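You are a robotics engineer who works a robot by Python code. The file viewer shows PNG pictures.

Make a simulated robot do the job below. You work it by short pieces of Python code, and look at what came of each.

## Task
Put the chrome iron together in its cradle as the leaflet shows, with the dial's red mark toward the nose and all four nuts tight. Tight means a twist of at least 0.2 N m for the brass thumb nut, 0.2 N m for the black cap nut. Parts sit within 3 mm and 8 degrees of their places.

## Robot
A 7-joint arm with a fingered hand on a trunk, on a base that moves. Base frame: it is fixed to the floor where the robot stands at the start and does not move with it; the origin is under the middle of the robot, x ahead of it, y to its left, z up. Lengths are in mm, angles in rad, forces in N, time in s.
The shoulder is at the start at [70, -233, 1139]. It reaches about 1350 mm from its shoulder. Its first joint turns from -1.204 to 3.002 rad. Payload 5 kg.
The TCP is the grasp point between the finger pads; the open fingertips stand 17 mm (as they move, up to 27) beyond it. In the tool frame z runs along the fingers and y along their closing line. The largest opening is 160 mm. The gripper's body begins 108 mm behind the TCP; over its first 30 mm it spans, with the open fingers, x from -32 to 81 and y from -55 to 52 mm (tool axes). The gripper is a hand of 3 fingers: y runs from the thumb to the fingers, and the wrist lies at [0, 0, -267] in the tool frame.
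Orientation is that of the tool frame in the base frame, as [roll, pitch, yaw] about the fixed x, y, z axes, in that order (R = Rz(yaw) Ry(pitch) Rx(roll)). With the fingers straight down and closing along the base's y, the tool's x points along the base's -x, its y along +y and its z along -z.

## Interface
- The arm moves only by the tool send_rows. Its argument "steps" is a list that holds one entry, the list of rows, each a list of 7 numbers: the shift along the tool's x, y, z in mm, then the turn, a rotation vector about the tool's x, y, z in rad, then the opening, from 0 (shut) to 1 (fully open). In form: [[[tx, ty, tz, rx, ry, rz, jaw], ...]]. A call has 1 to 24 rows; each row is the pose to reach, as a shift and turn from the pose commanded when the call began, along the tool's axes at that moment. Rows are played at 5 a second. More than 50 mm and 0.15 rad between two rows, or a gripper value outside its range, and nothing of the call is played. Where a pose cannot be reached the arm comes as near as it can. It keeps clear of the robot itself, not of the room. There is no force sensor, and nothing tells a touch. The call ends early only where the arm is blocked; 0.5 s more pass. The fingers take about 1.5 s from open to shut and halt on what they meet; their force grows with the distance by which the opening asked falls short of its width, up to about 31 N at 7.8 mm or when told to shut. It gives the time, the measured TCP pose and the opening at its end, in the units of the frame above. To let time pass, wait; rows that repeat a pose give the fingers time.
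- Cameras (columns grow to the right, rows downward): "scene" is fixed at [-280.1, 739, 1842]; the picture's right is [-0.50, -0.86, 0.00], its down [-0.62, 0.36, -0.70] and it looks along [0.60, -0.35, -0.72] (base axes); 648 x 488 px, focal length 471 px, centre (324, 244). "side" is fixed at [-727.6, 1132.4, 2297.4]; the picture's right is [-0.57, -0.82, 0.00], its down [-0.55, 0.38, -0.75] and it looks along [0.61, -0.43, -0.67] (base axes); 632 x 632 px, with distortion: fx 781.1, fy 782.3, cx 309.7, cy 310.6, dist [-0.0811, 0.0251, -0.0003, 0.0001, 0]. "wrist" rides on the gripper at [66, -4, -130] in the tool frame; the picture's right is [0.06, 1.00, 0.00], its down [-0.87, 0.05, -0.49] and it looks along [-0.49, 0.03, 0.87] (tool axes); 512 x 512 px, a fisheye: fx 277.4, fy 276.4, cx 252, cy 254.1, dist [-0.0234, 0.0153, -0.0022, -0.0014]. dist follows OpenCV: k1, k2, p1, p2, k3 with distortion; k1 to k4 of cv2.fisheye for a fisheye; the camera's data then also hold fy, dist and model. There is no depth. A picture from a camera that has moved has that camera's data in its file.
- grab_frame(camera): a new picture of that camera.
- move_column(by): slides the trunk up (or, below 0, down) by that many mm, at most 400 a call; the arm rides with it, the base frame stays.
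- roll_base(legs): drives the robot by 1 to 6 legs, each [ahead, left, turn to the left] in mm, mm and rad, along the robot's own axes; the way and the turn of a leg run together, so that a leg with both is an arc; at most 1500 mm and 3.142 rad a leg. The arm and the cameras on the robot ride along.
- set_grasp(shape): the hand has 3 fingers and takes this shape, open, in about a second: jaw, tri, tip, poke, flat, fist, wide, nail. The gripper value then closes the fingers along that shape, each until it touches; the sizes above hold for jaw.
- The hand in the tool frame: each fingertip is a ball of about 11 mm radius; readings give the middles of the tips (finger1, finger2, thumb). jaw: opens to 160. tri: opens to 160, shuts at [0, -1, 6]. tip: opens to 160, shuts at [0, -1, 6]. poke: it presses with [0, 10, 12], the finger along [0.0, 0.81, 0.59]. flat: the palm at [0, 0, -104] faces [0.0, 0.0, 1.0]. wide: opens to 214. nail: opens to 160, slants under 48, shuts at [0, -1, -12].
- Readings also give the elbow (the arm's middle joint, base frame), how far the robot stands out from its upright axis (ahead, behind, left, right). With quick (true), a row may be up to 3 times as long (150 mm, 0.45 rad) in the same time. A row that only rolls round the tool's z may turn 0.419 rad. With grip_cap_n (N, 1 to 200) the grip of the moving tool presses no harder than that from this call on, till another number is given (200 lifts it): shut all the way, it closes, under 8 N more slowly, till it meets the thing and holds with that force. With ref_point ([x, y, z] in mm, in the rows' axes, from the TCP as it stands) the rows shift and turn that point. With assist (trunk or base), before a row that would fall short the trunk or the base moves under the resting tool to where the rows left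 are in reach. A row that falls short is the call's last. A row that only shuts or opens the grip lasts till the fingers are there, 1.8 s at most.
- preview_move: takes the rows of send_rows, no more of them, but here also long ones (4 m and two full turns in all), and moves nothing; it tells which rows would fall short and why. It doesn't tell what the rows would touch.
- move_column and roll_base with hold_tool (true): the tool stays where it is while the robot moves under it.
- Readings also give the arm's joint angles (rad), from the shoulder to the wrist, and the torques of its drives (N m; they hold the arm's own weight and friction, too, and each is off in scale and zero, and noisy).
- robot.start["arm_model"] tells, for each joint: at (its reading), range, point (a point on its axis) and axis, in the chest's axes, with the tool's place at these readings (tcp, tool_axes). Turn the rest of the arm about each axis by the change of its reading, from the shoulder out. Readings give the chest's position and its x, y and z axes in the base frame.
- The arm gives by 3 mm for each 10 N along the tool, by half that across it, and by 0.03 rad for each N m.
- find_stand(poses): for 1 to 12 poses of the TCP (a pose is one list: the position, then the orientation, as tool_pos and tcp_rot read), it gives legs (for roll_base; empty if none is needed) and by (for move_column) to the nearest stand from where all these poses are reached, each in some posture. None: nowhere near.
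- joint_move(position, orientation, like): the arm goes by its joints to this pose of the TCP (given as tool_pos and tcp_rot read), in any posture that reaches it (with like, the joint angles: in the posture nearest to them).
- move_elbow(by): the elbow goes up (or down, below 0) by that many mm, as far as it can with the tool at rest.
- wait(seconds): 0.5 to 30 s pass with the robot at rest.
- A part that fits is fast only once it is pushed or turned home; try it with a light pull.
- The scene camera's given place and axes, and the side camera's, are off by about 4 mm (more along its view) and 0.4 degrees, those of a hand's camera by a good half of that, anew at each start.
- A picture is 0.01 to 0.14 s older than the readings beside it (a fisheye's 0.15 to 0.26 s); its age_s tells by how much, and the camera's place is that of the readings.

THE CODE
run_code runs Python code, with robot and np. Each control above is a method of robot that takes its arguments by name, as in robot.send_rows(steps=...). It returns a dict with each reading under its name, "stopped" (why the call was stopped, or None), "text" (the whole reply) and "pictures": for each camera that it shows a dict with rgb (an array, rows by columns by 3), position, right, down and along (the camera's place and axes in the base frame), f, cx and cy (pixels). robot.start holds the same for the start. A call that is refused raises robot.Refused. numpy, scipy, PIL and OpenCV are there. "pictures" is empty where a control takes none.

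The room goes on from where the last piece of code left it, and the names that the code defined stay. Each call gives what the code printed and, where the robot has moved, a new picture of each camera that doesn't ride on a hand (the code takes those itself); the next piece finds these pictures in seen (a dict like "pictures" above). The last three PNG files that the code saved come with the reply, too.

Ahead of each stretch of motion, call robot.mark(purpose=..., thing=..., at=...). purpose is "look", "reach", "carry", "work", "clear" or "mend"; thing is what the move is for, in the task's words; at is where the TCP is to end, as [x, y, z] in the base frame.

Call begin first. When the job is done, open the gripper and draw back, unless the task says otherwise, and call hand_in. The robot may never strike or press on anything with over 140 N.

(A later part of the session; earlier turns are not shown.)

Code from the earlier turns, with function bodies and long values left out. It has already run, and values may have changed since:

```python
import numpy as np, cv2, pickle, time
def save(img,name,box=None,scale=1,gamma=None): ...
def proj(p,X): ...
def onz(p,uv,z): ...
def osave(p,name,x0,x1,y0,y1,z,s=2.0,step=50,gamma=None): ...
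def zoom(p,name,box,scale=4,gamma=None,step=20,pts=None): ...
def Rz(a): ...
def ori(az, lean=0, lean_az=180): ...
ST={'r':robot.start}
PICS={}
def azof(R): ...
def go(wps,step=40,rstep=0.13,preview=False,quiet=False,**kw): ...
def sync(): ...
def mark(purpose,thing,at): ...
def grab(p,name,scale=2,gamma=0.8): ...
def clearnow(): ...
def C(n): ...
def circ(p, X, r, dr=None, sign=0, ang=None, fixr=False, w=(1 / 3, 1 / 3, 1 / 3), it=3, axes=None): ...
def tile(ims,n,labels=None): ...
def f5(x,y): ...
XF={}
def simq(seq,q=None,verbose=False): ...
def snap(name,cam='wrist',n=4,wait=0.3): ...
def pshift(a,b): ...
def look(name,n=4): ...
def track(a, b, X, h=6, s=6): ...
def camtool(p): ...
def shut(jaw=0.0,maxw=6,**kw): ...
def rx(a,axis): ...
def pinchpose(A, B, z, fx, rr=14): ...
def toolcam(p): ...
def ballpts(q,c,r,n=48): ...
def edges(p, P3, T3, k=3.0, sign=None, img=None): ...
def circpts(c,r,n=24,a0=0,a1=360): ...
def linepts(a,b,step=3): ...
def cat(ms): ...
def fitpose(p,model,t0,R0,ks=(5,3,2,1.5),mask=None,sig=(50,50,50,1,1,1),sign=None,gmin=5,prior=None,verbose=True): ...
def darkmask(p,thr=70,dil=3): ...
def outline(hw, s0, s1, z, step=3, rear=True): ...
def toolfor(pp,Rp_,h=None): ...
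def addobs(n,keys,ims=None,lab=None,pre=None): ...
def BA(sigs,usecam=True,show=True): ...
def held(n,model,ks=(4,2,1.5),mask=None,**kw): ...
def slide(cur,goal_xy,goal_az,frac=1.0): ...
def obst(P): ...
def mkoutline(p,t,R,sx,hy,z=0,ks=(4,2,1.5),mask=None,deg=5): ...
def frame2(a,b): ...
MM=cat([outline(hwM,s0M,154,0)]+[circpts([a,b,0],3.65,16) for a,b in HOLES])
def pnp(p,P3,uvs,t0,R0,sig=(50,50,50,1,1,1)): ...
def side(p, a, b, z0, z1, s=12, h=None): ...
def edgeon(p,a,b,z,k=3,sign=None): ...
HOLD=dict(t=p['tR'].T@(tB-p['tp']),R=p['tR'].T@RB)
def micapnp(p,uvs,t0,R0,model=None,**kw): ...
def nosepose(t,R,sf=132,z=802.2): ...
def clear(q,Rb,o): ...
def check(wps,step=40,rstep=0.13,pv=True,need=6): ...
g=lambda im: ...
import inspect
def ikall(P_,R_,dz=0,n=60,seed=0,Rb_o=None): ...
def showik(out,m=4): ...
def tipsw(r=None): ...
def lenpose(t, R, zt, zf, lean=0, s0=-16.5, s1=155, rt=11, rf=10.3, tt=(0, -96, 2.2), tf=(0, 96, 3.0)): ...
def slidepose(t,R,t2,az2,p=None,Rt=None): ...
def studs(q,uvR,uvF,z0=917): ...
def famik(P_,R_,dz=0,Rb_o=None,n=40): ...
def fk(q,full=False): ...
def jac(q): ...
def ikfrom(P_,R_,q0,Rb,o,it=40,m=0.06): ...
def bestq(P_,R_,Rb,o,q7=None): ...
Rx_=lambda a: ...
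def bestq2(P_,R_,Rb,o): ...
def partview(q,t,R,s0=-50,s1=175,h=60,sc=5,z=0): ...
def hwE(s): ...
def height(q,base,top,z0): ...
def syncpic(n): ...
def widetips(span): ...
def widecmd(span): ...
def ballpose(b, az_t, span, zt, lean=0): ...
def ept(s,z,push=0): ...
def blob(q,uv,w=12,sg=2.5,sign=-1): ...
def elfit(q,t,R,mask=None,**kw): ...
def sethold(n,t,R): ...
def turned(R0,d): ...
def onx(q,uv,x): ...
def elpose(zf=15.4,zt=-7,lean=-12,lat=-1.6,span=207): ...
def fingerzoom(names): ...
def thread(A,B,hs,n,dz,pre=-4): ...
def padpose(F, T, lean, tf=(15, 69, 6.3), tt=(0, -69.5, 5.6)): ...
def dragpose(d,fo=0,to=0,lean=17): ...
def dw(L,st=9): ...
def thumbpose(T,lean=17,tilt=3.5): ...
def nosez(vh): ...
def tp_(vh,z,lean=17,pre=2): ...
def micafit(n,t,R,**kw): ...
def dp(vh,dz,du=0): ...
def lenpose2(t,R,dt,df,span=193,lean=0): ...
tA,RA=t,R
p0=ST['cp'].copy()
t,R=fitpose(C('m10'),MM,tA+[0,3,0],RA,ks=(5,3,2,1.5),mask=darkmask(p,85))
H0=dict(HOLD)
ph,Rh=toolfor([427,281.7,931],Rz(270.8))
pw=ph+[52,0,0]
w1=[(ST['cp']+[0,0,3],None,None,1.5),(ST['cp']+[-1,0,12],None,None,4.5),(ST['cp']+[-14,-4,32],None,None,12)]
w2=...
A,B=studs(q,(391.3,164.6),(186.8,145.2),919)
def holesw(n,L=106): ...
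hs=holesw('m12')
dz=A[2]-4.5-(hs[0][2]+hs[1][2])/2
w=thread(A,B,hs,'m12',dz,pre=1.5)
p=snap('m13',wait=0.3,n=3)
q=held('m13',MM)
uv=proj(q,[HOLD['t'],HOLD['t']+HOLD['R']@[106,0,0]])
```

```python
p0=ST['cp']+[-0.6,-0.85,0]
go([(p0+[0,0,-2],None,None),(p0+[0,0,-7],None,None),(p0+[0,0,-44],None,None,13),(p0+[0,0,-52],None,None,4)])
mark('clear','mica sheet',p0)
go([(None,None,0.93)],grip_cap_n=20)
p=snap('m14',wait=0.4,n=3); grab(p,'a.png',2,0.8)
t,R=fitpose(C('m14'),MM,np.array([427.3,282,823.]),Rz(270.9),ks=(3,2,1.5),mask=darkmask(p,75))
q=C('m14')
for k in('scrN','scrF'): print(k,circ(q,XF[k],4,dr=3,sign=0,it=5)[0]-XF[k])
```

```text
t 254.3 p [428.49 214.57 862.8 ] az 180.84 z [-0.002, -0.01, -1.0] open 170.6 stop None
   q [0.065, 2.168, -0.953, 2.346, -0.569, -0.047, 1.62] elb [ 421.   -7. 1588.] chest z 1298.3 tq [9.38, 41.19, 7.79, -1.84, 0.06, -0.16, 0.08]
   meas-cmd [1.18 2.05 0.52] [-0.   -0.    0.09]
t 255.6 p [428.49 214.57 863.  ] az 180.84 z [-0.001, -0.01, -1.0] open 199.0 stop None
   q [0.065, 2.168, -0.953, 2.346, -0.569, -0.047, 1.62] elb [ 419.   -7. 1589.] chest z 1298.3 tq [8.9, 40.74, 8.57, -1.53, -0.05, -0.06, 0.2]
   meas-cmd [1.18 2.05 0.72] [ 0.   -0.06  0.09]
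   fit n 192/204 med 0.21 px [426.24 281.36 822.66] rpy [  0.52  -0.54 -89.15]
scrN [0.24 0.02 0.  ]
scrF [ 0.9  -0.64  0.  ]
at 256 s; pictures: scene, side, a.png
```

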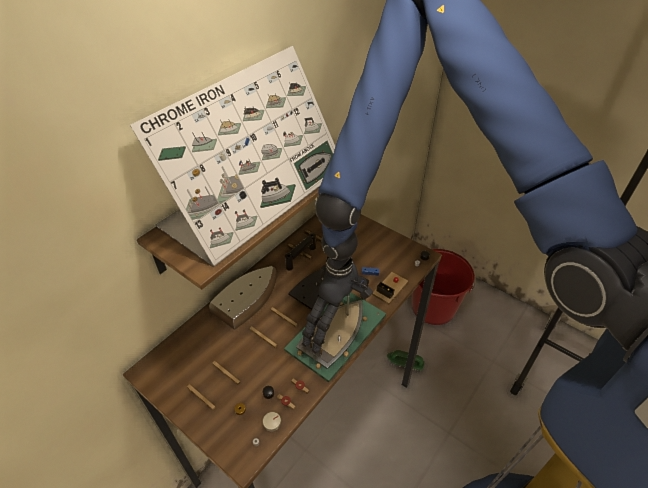

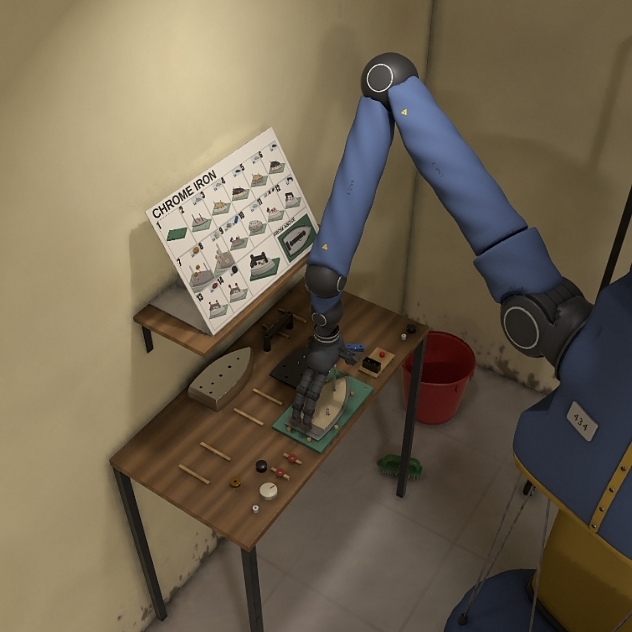

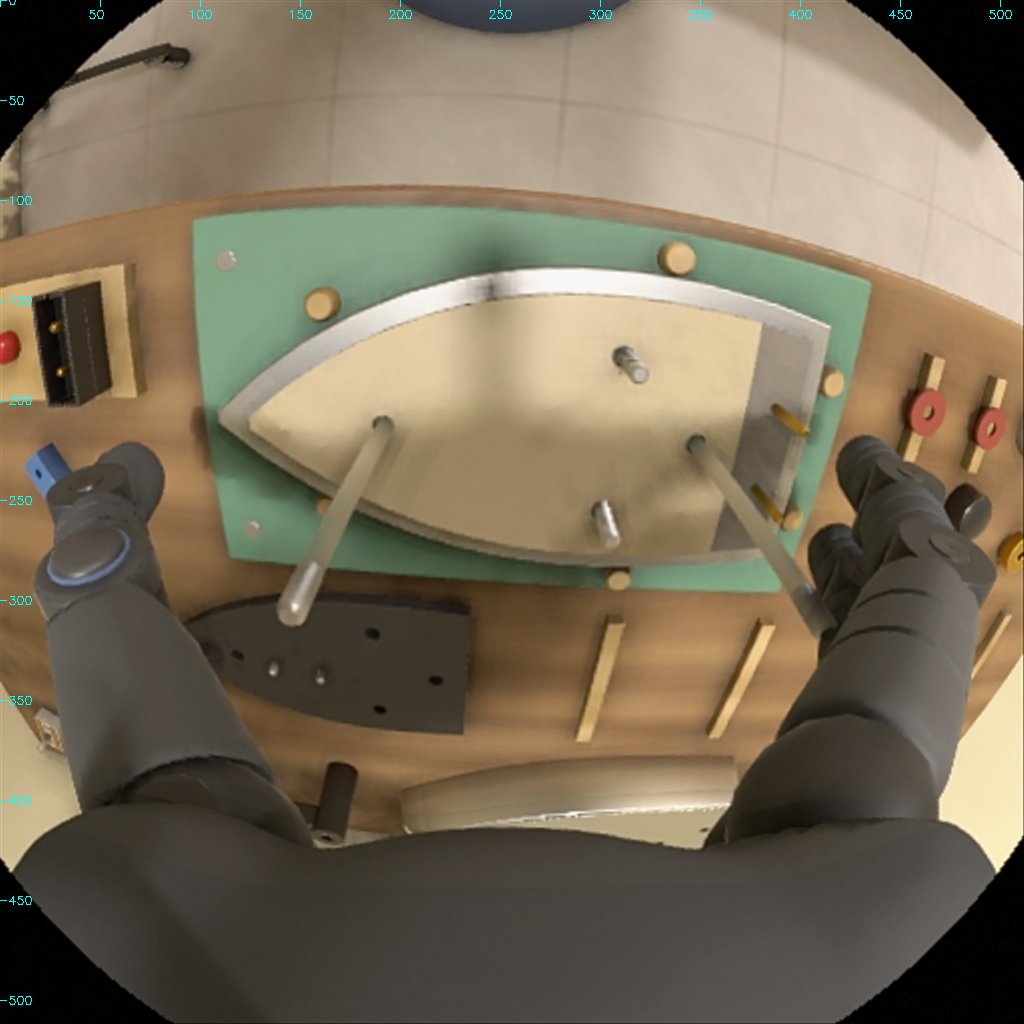

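```python
ims=[];lab=[]
for n in('m14','m13','e13','e12','e14','n11','m0','r0'):
    q=C(n); uv=proj(q,[[565.3,100,812]])[0]; u,v=uv.round().astype(int)
    ims.append(zoom(q,None,(u-45,v-25,u+45,v+25),6,0.5,step=10)); lab.append(n)
save(tile(ims,2,lab),'a.png')
```

```text
at 256 s; pictures: a.png
```

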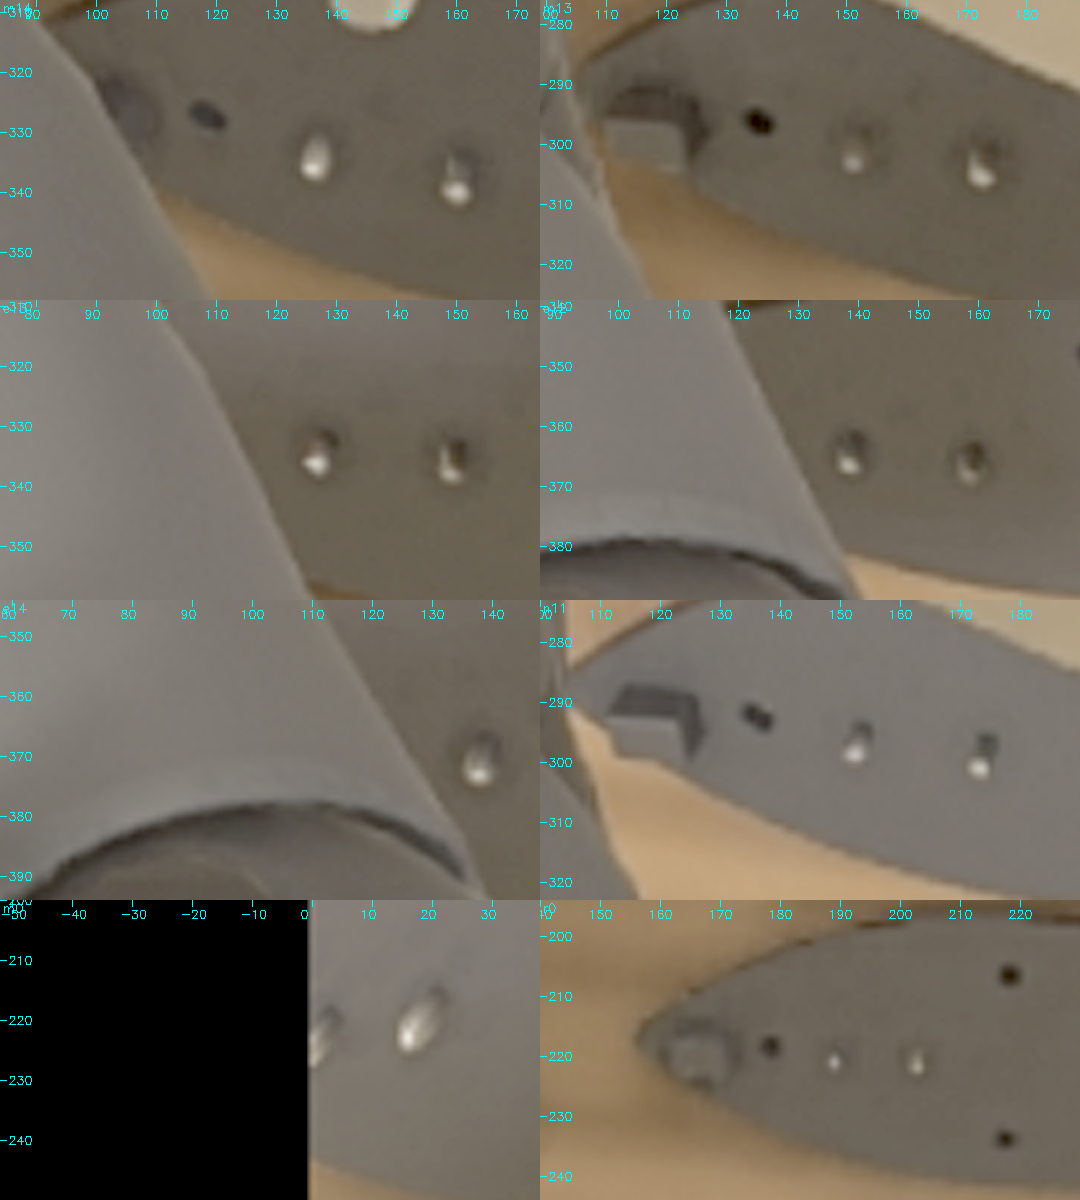

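```python
tP=XF['ppR'].copy(); RP=Rz(np.degrees(np.arctan2(*(XF['ppF']-XF['ppR'])[1::-1])))
q=C('n11')
for nm,b,tp_ in[('pin1',(153.8,294.3),(152.3,298.6)),('pin2',(174.5,296.3),(173.2,301.2)),('lug near-rear',(126.5,287.5),(123.3,293.2)),('lug near-front',(113.5,286.7),(110.7,292)),('lug far-rear',(127.3,296),(124.3,301.5))]:
    X,h,e=height(q,b,tp_,805.6); print(nm,((X-tP)@RP).round(1),round(h,1),round(e,2))
print(sorted(PICS.keys()))
for n,p in PICS.items():
    if p.get('tips') is not None and 'tR' in p: print(n,round(p['tips'][0][1]-p['tips'][2][1]),round(p['tips'][0][2]),end=' | ')
save(np.vstack([partview(C(n),tP,RP,-30,170,60,5) for n in('n11','m14')]),'a.png')
```

```text
pin1 [82.3 -1.   0. ] 7.8 0.35
pin2 [56.7 -0.9  0. ] 8.8 0.36
lug near-rear [117.   -7.1   0. ] 11.2 0.05
lug near-front [135.3  -6.    0. ] 10.2 0.43
lug far-rear [118.6   6.2   0. ] 10.8 0.05
['A1', 'A10', 'A1b', 'A2', 'A3', 'A4', 'A5', 'A6', 'A7', 'A8', 'A9', 'B1', 'B2', 'B3', 'B4', 'B5', 'B6', 'B7', 'B8', 'D0', 'L1', 'L2', 'L3', 'L4', 'L4c', 'L5', 'L5c', 'L6', 'L6c', 'L7', 'L7b', 'L7c', 'M1', 'M10', 'M2', 'M3', 'M4', 'M5', 'M6', 'M7', 'M8', 'M9', 'N1', 'S0', 'Snow', 'W0', 'd0', 'e0', 'e1', 'e10', 'e11', 'e12', 'e13', 'e14', 'e2', 'e3', 'e4', 'e5', 'e6', 'e7', 'e8', 'e9', 'm0', 'm1', 'm10', 'm11', 'm12', 'm13', 'm14', 'm2', 'm3', 'm4', 'm5', 'm6', 'm7', 'm8', 'm9', 'n0', 'n1', 'n10', 'n11', 'n12', 'n13', 'n2', 'n3', 'n4', 'n5', 'n6', 'n7', 'n8', 'n9', 'r0', 'r1', 's0']
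L1 182 6 | L2 182 6 | L3 182 6 | L4 182 6 | L5 182 6 | L6 182 6 | L7 182 6 | L7b 182 6 | A1 157 6 | A1b 157 6 | A2 157 6 | A3 152 6 | A4 126 7 | A5 99 6 | A6 150 6 | A7 164 6 | A8 79 6 | A9 44 -3 | A10 44 -3 | B1 44 -3 | B2 28 4 | B3 28 4 | B4 163 7 | B5 125 8 | B6 127 6 | B7 128 7 | B8 148 6 | M1 146 7 | M2 58 5 | M3 97 7 | M4 127 6 | N1 66 -12 | M5 198 2 | M6 189 5 | M7 163 8 | M8 207 -3 | M9 109 6 | M10 68 -12 | n0 68 -12 | n1 68 -12 | n2 41 -13 | n3 239 -12 | n4 205 1 | n5 190 4 | n6 190 4 | n7 202 1 | n8 190 5 | n9 190 5 | n10 191 5 | n11 191 4 | n12 191 4 | n13 207 -2 | r0 231 -9 | r1 231 -9 | e0 238 -12 | e1 211 -2 | e2 210 -2 | e3 210 -2 | e4 218 -5 | e5 206 -1 | e6 190 1 | e7 201 1 | e8 218 -6 | e9 207 -2 | e10 208 -2 | e11 208 -2 | e12 208 -1 | e13 208 -1 | e14 228 -9 | m0 133 7 | m1 138 8 | m2 136 6 | m3 226 -8 | m4 223 -8 | m5 224 -8 | m6 223 -8 | m7 224 -8 | m8 208 -1 | m9 199 1 | m10 193 3 | m11 192 4 | m12 192 4 | m13 192 4 | m14 219 -6 |
at 256 s; pictures: a.png
```

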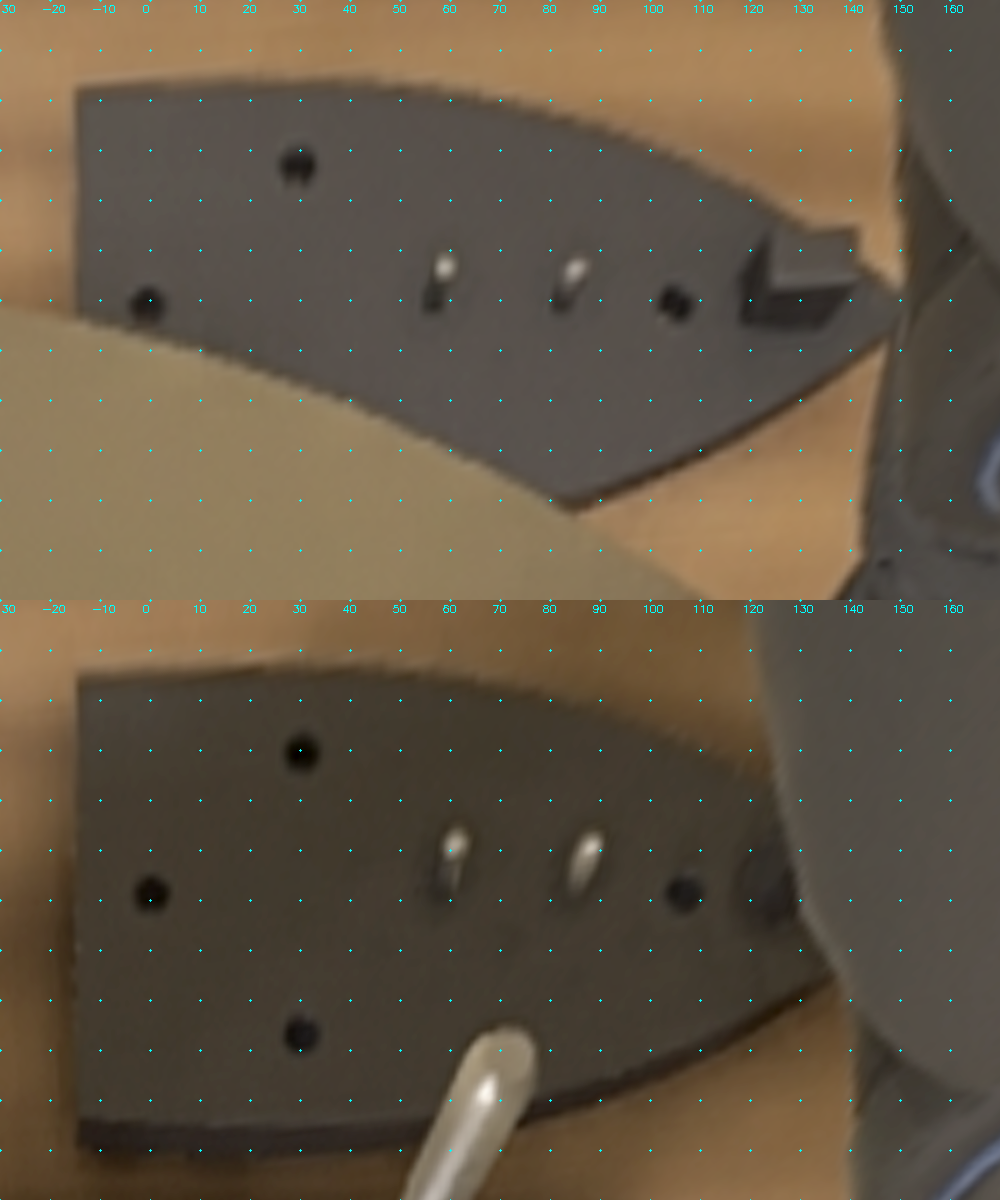

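```python
q=C('m13')
osave(q,'a.png',440,640,-70,60,811,6,20,0.7); osave(C('r0'),'b.png',340,770,-210,230,803,2.5,50,0.7)
def hwP(s): return np.asarray(hwE(np.asarray(s,float)+2.5))-0.7
OUT=np.array([(s,sg*float(hwP(s))) for s in np.linspace(-15,151,60) for sg in(1,-1)])
def trailer(path,az0=269.5,L=102):
    a=np.radians(az0); res=[]; P=np.array(path[0],float)
    for Q in path[1:]:
        Q=np.array(Q,float); n=int(np.linalg.norm(Q-P)); d=(Q-P)/n
        for i in range(n):
            P=P+d; a+=(-np.sin(a)*d[0]+np.cos(a)*d[1])/L; c,s_=np.cos(a),np.sin(a)
            X=P+(OUT-[118,0])@np.array([[c,s_],[-s_,c]]); res.append((P.copy(),np.degrees(a),X,np.degrees(np.arctan2(d[1],d[0])-a+np.pi)%360-180))
    return res
for path in([(565,74),(545.5,0),(545.5,-240)],[(565,74),(539,-10),(539,-50),(546,-120),(546,-240)],[(565,74),(536,-15),(536,-45),(545,-130),(530,-240)]):
    r_=trailer(path); blk=min(x[2][(abs(x[2][:,1]-5)<8),0].min() for x in r_ if (abs(x[2][:,1]-5)<8).any()); nut=max(x[2][(abs(x[2][:,1]+20)<6),0].max() for x in r_ if (abs(x[2][:,1]+20)<6).any())
    print('near edge at block %.1f far edge at nut %.1f end az %.1f max steer %.0f'%(blk,nut,r_[-1][1],max(abs(x[3]) for x in r_)))
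```

```text
near edge at block 504.7 far edge at nut 595.9 end az 269.2 max steer 14
near edge at block 501.4 far edge at nut 592.9 end az 269.8 max steer 17
near edge at block 499.7 far edge at nut 591.2 end az 264.8 max steer 17
at 256 s; pictures: a.png, b.png
```

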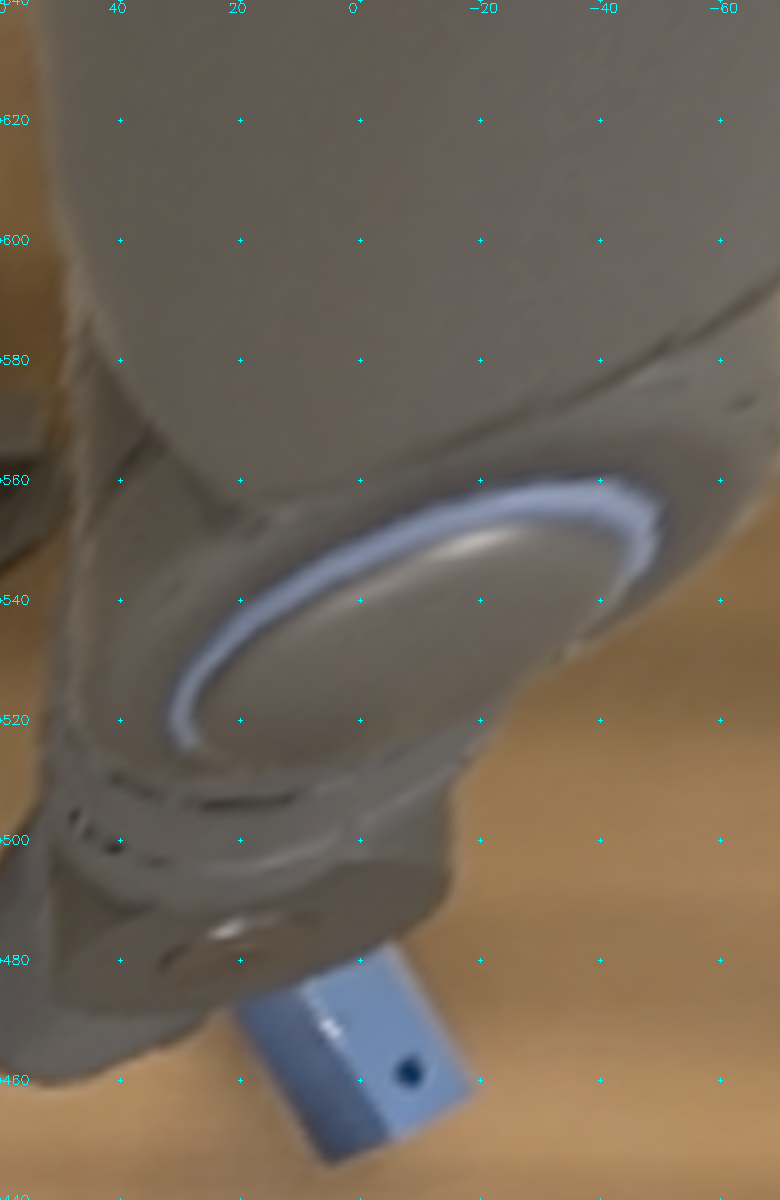

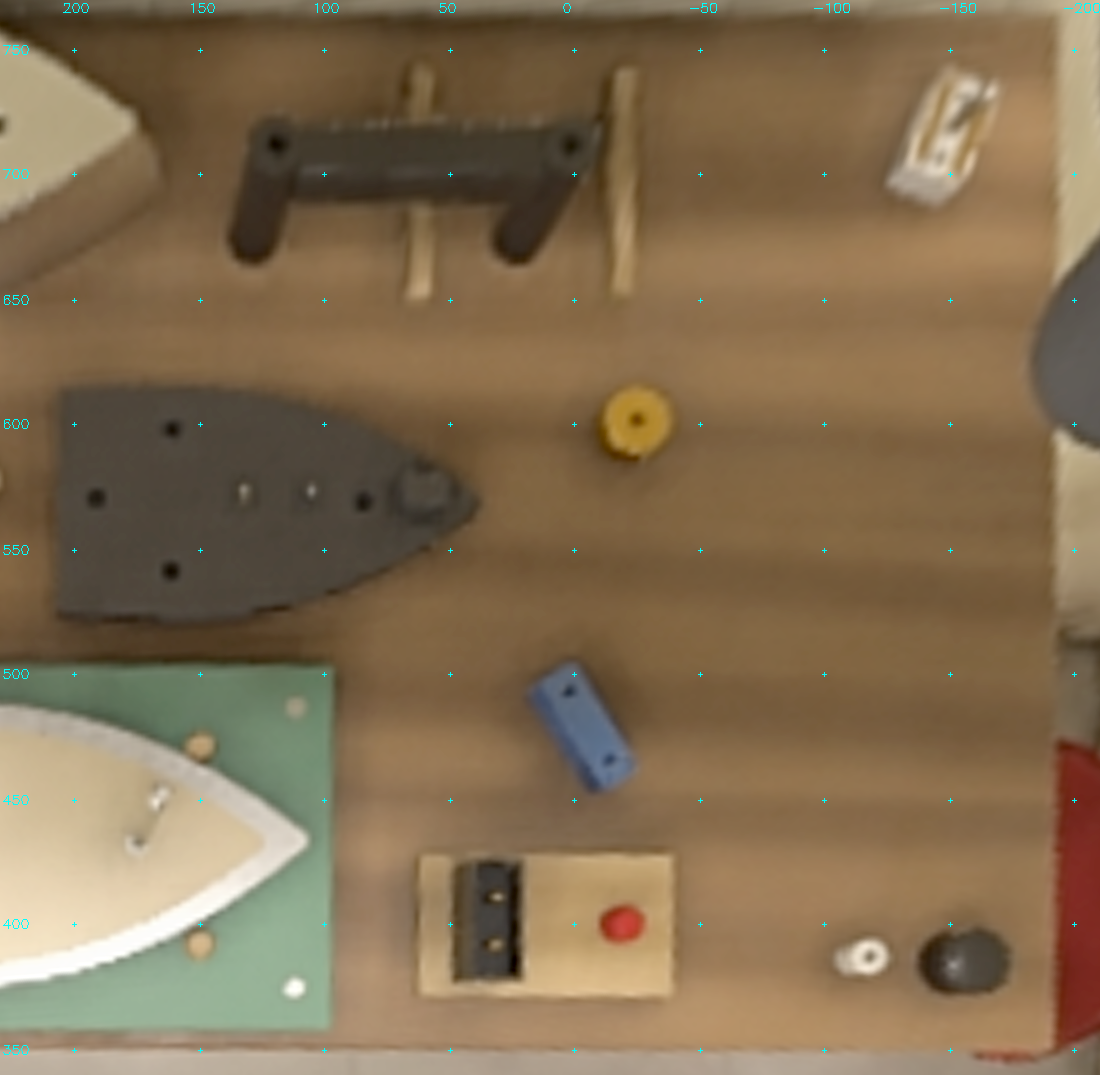

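```python
syncpic('m14'); ttw,tfw=widetips(207)
def thumb0(T,lean=15,tilt=-4,az=0):
    R=Rx_(tilt)@ori(az,lean,180); return np.array(T,float)-R@ttw,R
T0=tP+RP@[103.5,0,13]; pH,RH=thumb0(T0+[0,0,18]); print(pH,[(pH+RH@x).round(1) for x in(ttw,tfw+[15,0,0],tfw-[15,0,0])])
w=[(ST['cp']+[0,0,45],None,widecmd(207)),(np.array([440,200,948.]),ori(190),None),(np.array([485,110,935.]),ori(255,5,180),None),(np.array([535,30,885.]),Rx_(-3)@ori(320,12,180),None),(pH,RH,None)]
if check(w,rstep=0.147):
    mark('reach','pressure plate',pH); go(w,rstep=0.147); clearnow()
    p=look('p0'); grab(p,'a.png',2,0.7)
```

```text
[565.95 -15.31 840.64] [array([565.1,  88.7, 836.6]), array([ 579.9, -117.6,  853.8]), array([ 550.9, -118.2,  846.1])]
sim: end q [ 0.02  2.23 -1.48  2.15 -0.07 -0.18 -1.89] elb [ 407.  -10. 1609.] min clear {'wrist': 22, 'j5': 37, 'fore': 33, 'hand': 32, 'rack': 609} err 0.0
25 rows: every row is in reach
t 261.5 p [564.99 -17.82 840.5 ] az 0.86 z [0.254, -0.067, -0.965] open 183.6 stop None
   q [0.003, 2.241, -1.487, 2.155, -0.054, -0.185, -1.89] elb [ 398.    0. 1617.] chest z 1295.8 tq [1.82, 45.58, 1.47, -4.31, -0.09, -0.58, 0.21]
   meas-cmd [-0.96 -2.51 -0.14] [ 0.09  0.3  -0.19]
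   clearance {'wrist': 23, 'j5': 38, 'fore': 34, 'hand': 33, 'rack': 656} wrist [ 496.   -0. 1097.] j5 [ 487.    1. 1191.]
at 262 s; pictures: scene, side, a.png
```

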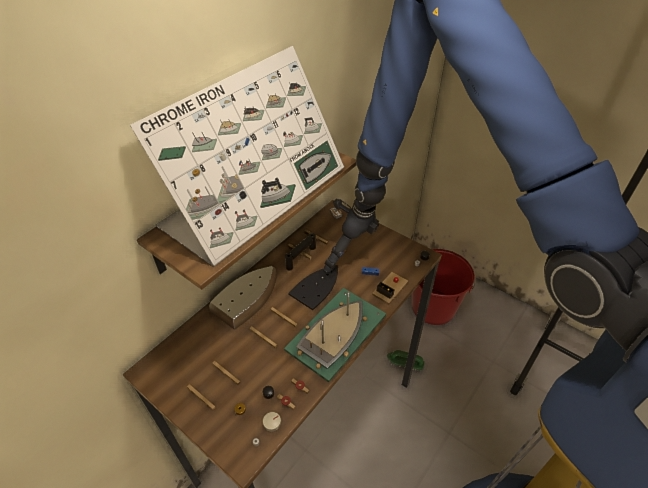

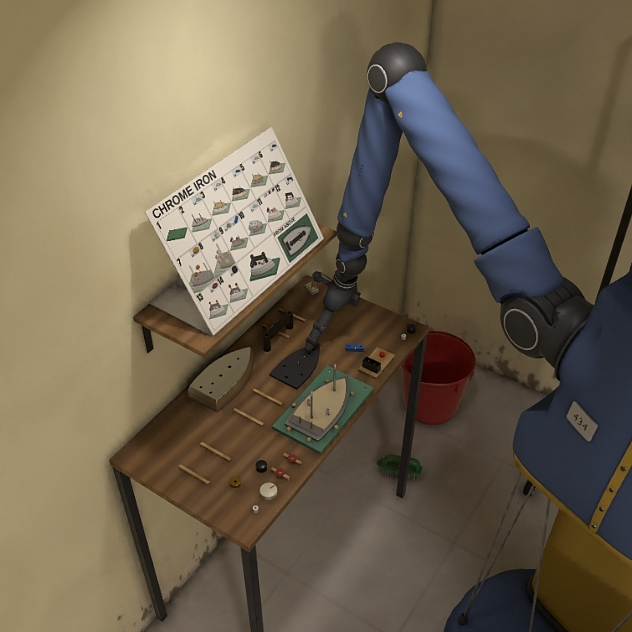

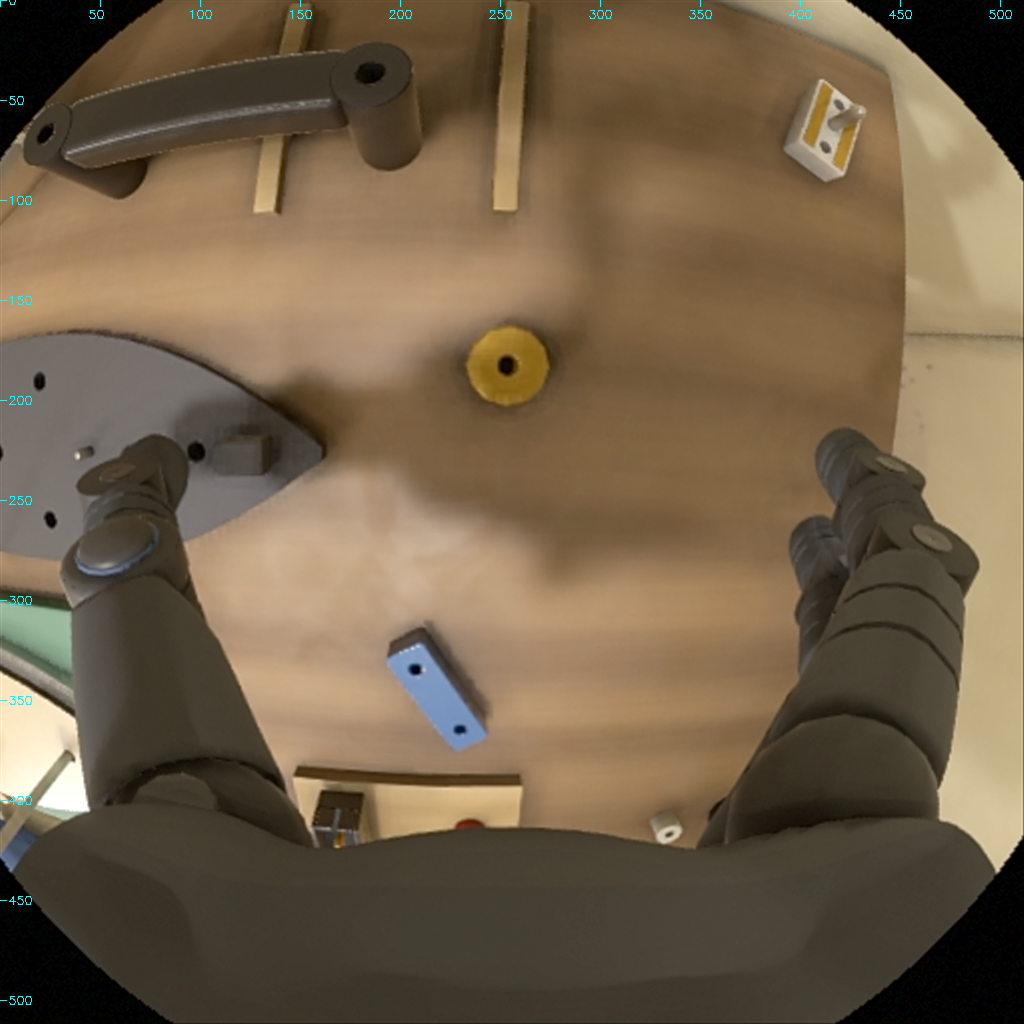

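```python
q=C('p0')
PH=cat([circpts([s,y,0],3.5,20) for s,y in[(0,0),(106,0),(30,28),(30,-28)]])
t,R=pnp(q,[[106,0,0],[30,28,0],[30,-28,0],[0,0,0]],[(98.3,226),(19.7,191),(25.3,259.8),(-1,226.5)],tP,RP,sig=(50,50,1,.003,.003,1)) if 'sig' in inspect.signature(pnp).parameters else pnp(q,[[106,0,0],[30,28,0],[30,-28,0],[0,0,0]],[(98.3,226),(19.7,191),(25.3,259.8),(-1,226.5)],tP,RP)
t,R=fitpose(q,PH,t,R,ks=(2,1.5),sig=(50,50,1,.003,.003,1),prior=(np.r_[t[:2],805.6],Rz(azof(R))))
save(partview(q,t,R,20,170,55,7),'a.png'); zoom(q,'b.png',(90,200,170,255),12,0.6,step=10)
print('block',onz(q,[(194,330),(210,321.5),(243.5,367),(228,375)],811.7),'nut',circ(q,XF['nut2'],12,dr=3,sign=-1))
print('edge',onz(q,[(444,40),(451,120),(452,170),(447.5,220)],799))
print(((tipsw()-t)@R).round(1)); tP,RP=t,R
```

```text
fit n 60/80 med 0.06 px [568.43 190.99 805.24] rpy [ -0.     0.   -90.64]
block [[494.52  16.19 811.7 ]
 [501.99   4.62 811.7 ]
 [461.32 -20.3  811.7 ]
 [452.96  -8.43 811.7 ]] nut (array([596.95, -21.41, 809.73]), np.float64(12.362060341285853), 0.1680409953654438)
edge [[ 760.3  -192.79  799.  ]
 [ 674.54 -191.87  799.  ]
 [ 628.87 -194.2   799.  ]
 [ 584.08 -194.51  799.  ]]
[[309.2  13.1  47.2]
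 [312.6 -15.7  40.4]
 [104.1  -2.4  32.2]]
at 262 s; pictures: a.png, b.png
```

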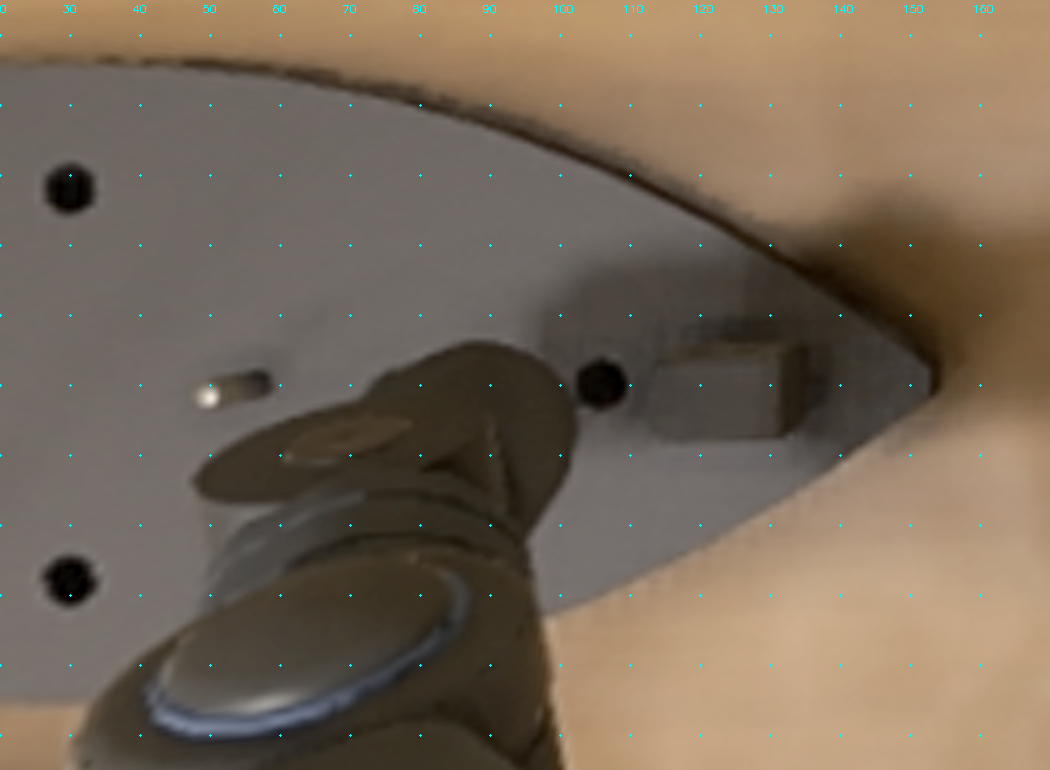

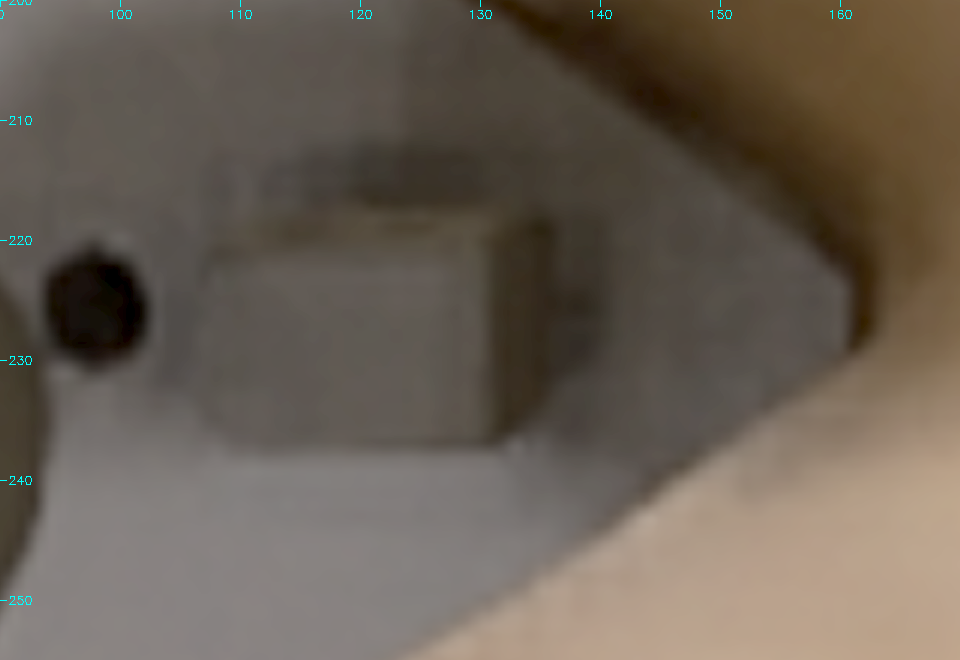

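```python
syncpic('p0'); zt=805.3+12.9
def pull(u,v,lean,dz=0,st=13): return thumb0([u,v+11.7,zt+dz],lean,-4,az=-1)+(None,st)
w=[pull(567.2,75,15,6),pull(567.2,75,15,0,3),pull(566.5,69,15,0,4),pull(544.5,-9,14),pull(544.5,-51,11),pull(549,-121,5),pull(549,-225,0),pull(549,-243,0,0,7)]
if check(w):
    mark('work','pressure plate',w[-1][0]); go(w); clearnow()
    p=look('p1'); grab(p,'a.png',2,0.7)
```

```text
sim: end q [ 0.11  2.06 -2.12  1.69  0.34  0.35 -2.05] elb [ 434.  -66. 1524.] min clear {'wrist': 24, 'j5': 26, 'fore': 22, 'hand': 34, 'rack': 628} err 0.0
34 rows: every row is in reach
t 269.4 p [ 547.52 -334.97  822.5 ] az 359.20 z [0.009, -0.065, -0.998] open 184.8 stop None
   q [0.091, 2.058, -2.122, 1.693, 0.368, 0.332, -2.039] elb [ 433.  -60. 1532.] chest z 1297.3 tq [-10.98, 52.06, -8.62, -8.25, -0.86, -0.52, 0.11]
   meas-cmd [0.34 0.29 0.33] [ 0.29 -0.51  0.2 ]
   clearance {'wrist': 169, 'j5': 194, 'fore': 190, 'hand': 179, 'rack': 629} wrist [ 544. -318. 1089.] j5 [ 516. -299. 1176.]
at 270 s; pictures: scene, side, a.png
```

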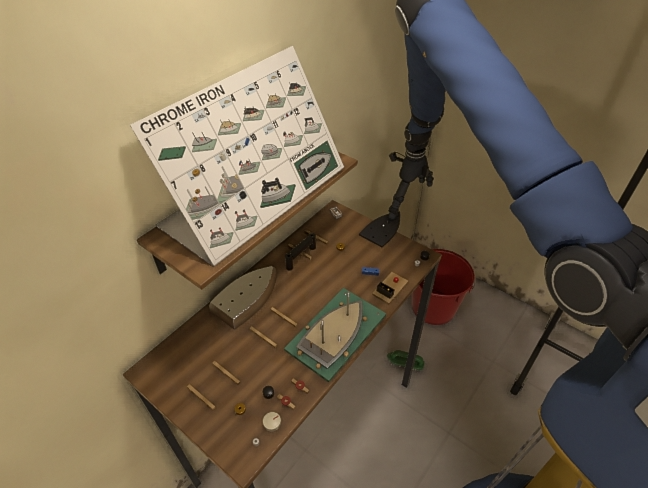

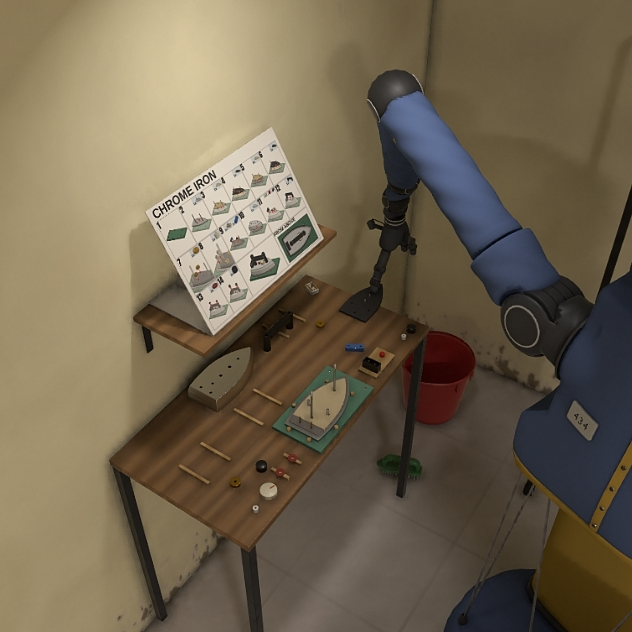

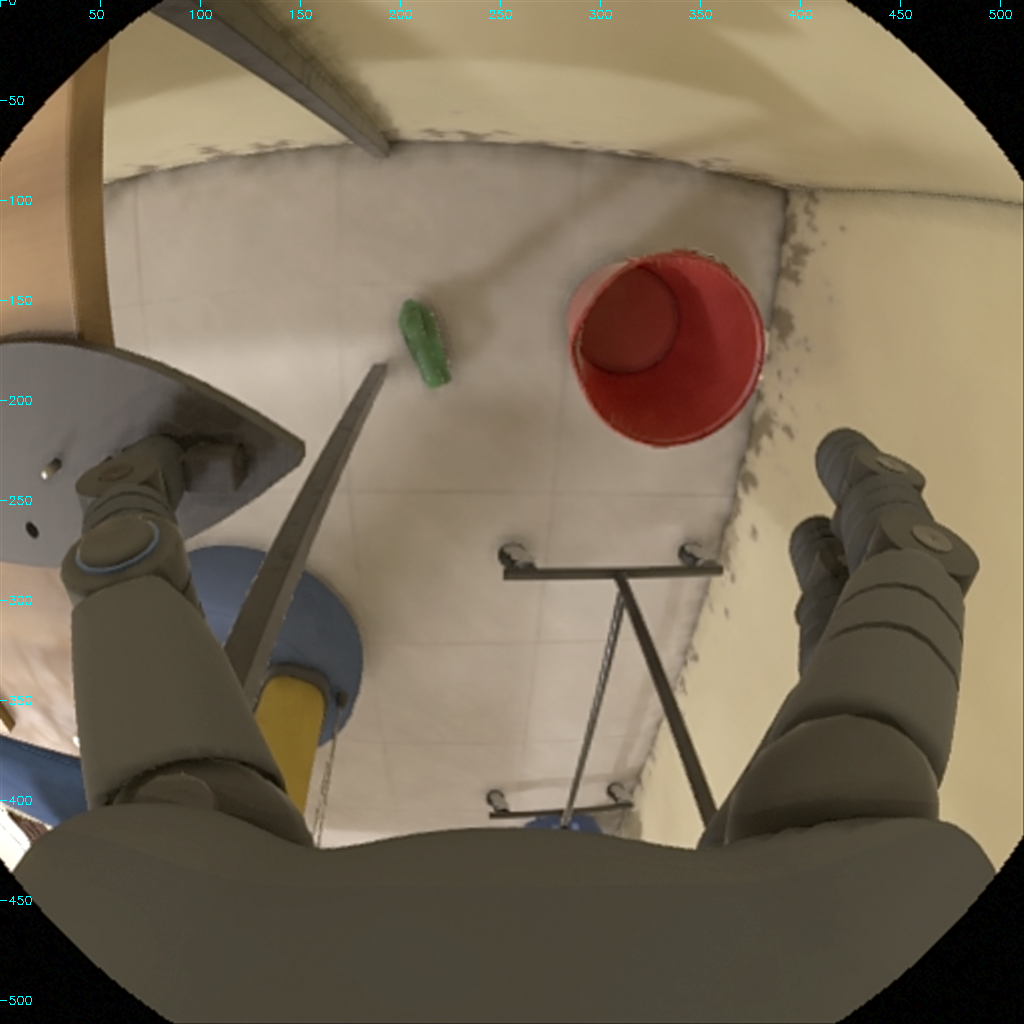

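```python
syncpic('p1'); p0=ST['cp'].copy(); pH=np.array([549,-182,842.]); RH=Rx_(2)@ori(0)
w=[(p0+[0,2,6],None,None),(p0+[0,14,24],None,None,14),(pH+[0,-50,6],Rx_(-1)@ori(0),widecmd(195),35),(pH,RH,widecmd(188),25)]
if check(w):
    mark('reach','pressure plate',pH); go(w)
    p=look('p2'); grab(p,'a.png',2,0.7); print(ST['r']['fingertips'])
```

```text
sim: end q [ 0.01  2.18 -1.84  1.88  0.25  0.32 -2.01] elb [ 419.  -29. 1582.] min clear {'wrist': 108, 'j5': 109, 'fore': 105, 'hand': 118, 'rack': 630} err 0.0
9 rows: every row is in reach
t 272.7 p [ 551.38 -180.94  840.8 ] az 0.06 z [-0.001, 0.031, -1.0] open 160.7 stop None
   q [0.023, 2.18, -1.847, 1.881, 0.243, 0.312, -2.014] elb [ 413.  -25. 1587.] chest z 1296.3 tq [-4.11, 49.62, -3.7, -7.6, 0.17, -0.02, 0.06]
   meas-cmd [ 2.38  1.06 -1.2 ] [-0.25  0.06  0.06]
[[15.2, 93.8, 4.8], [-15.7, 94.2, 5.1], [-0.3, -94.8, 3.0]]
at 273 s; pictures: scene, side, a.png
```

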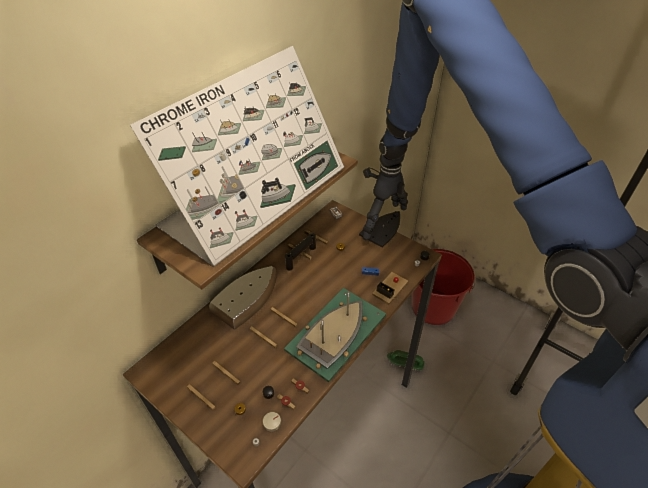

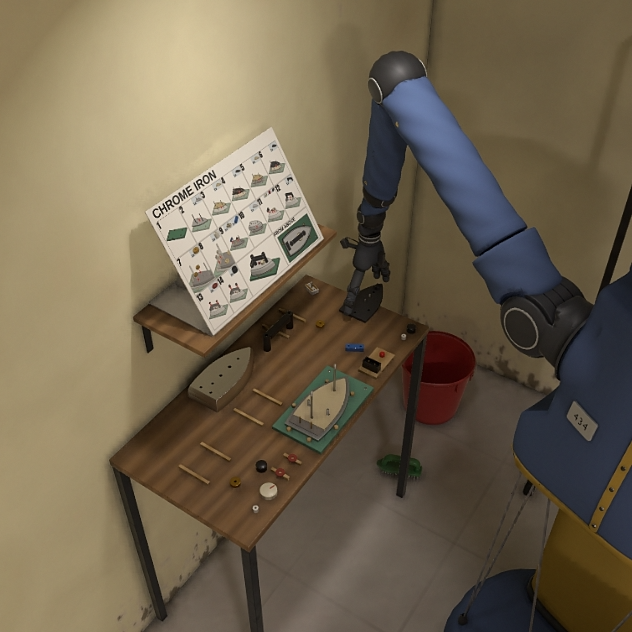

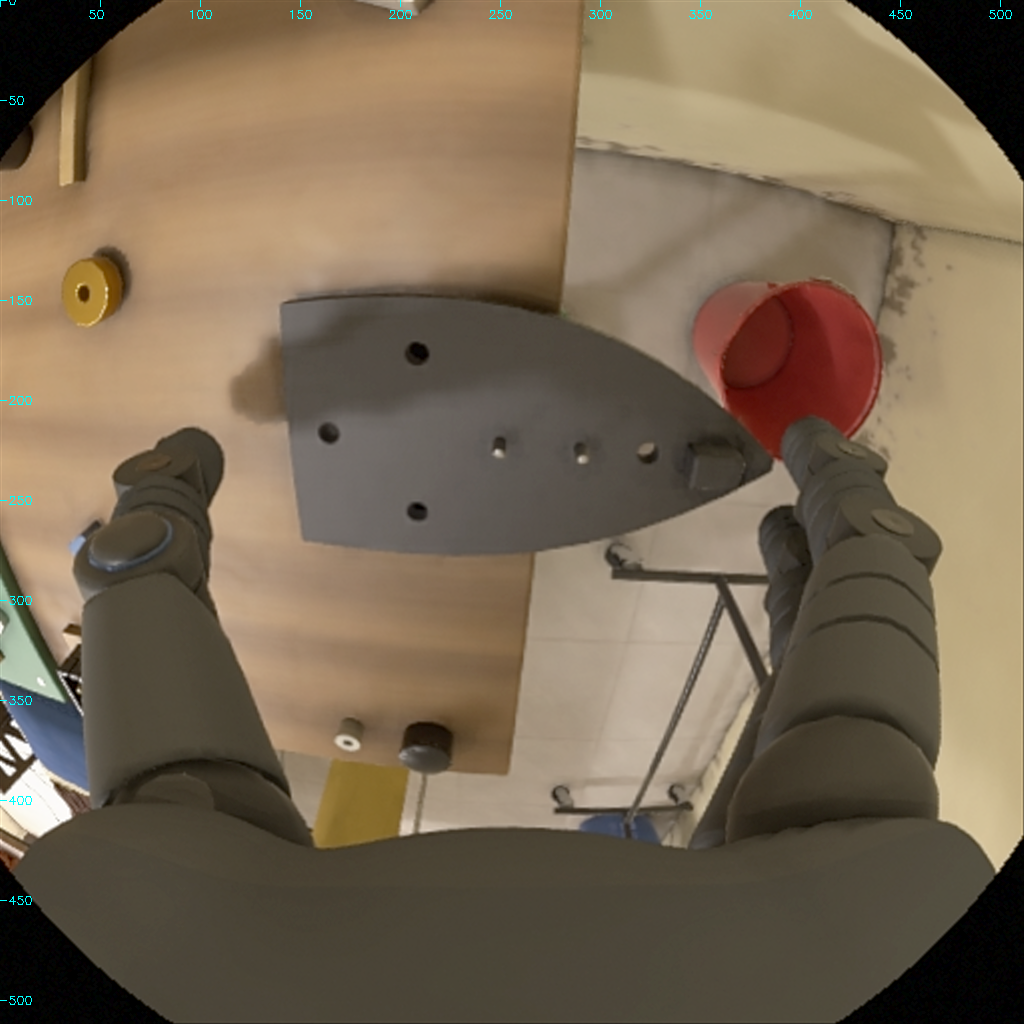

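```python
q=C('p2'); H4=[[0,0,0],[106,0,0],[30,28,0],[30,-28,0]]
t,R=pnp(q,H4,[(164.5,216.3),(323.5,226.3),(208.3,176.5),(208.5,256)],np.array([549,-123,805.3]),Rz(270))
t,R=fitpose(q,PH,t,R,ks=(2,1.5),sig=(50,50,50,.003,.003,1),prior=(t,Rz(azof(R))))
o=partview(q,t,R,-25,165,55,6)
for s in np.arange(-15,153,3):
    for sg in(1,-1): cv2.circle(o,(int((s+25)*6),int((55-sg*hwP(s))*6)),1,(255,0,255),-1)
save(o,'a.png')
print('edge',(onz(q,[(290,40),(286,110),(281,150),(266,290),(259,350)],t[2]-6.3)-t)@R)
for uv in[(250,222),(290.8,225)]: print((onz(q,uv,t[2])[0]-t)@R)
print('nut',circ(q,onz(q,(42,146.5),809.5)[0],12,dr=3,sign=-1)); tP,RP=t,R
zoom(q,'b.png',(325,205,395,260),12,0.6,step=10)
```

```text
fit n 80/80 med 0.29 px [ 550.06 -122.82  805.84] rpy [ -0.02   0.06 -90.09]
edge [[  73.21  117.31   -6.18]
 [  74.05   71.87   -6.2 ]
 [  73.18   46.48   -6.21]
 [  72.83  -58.77   -6.24]
 [  73.03 -129.91   -6.26]]
[57.3  -0.7   0.06]
[83.76 -0.7   0.09]
nut (array([604.77, -27.07, 809.5 ]), np.float64(12.170075091945165), 0.10117801666451345)
at 273 s; pictures: a.png, b.png
```

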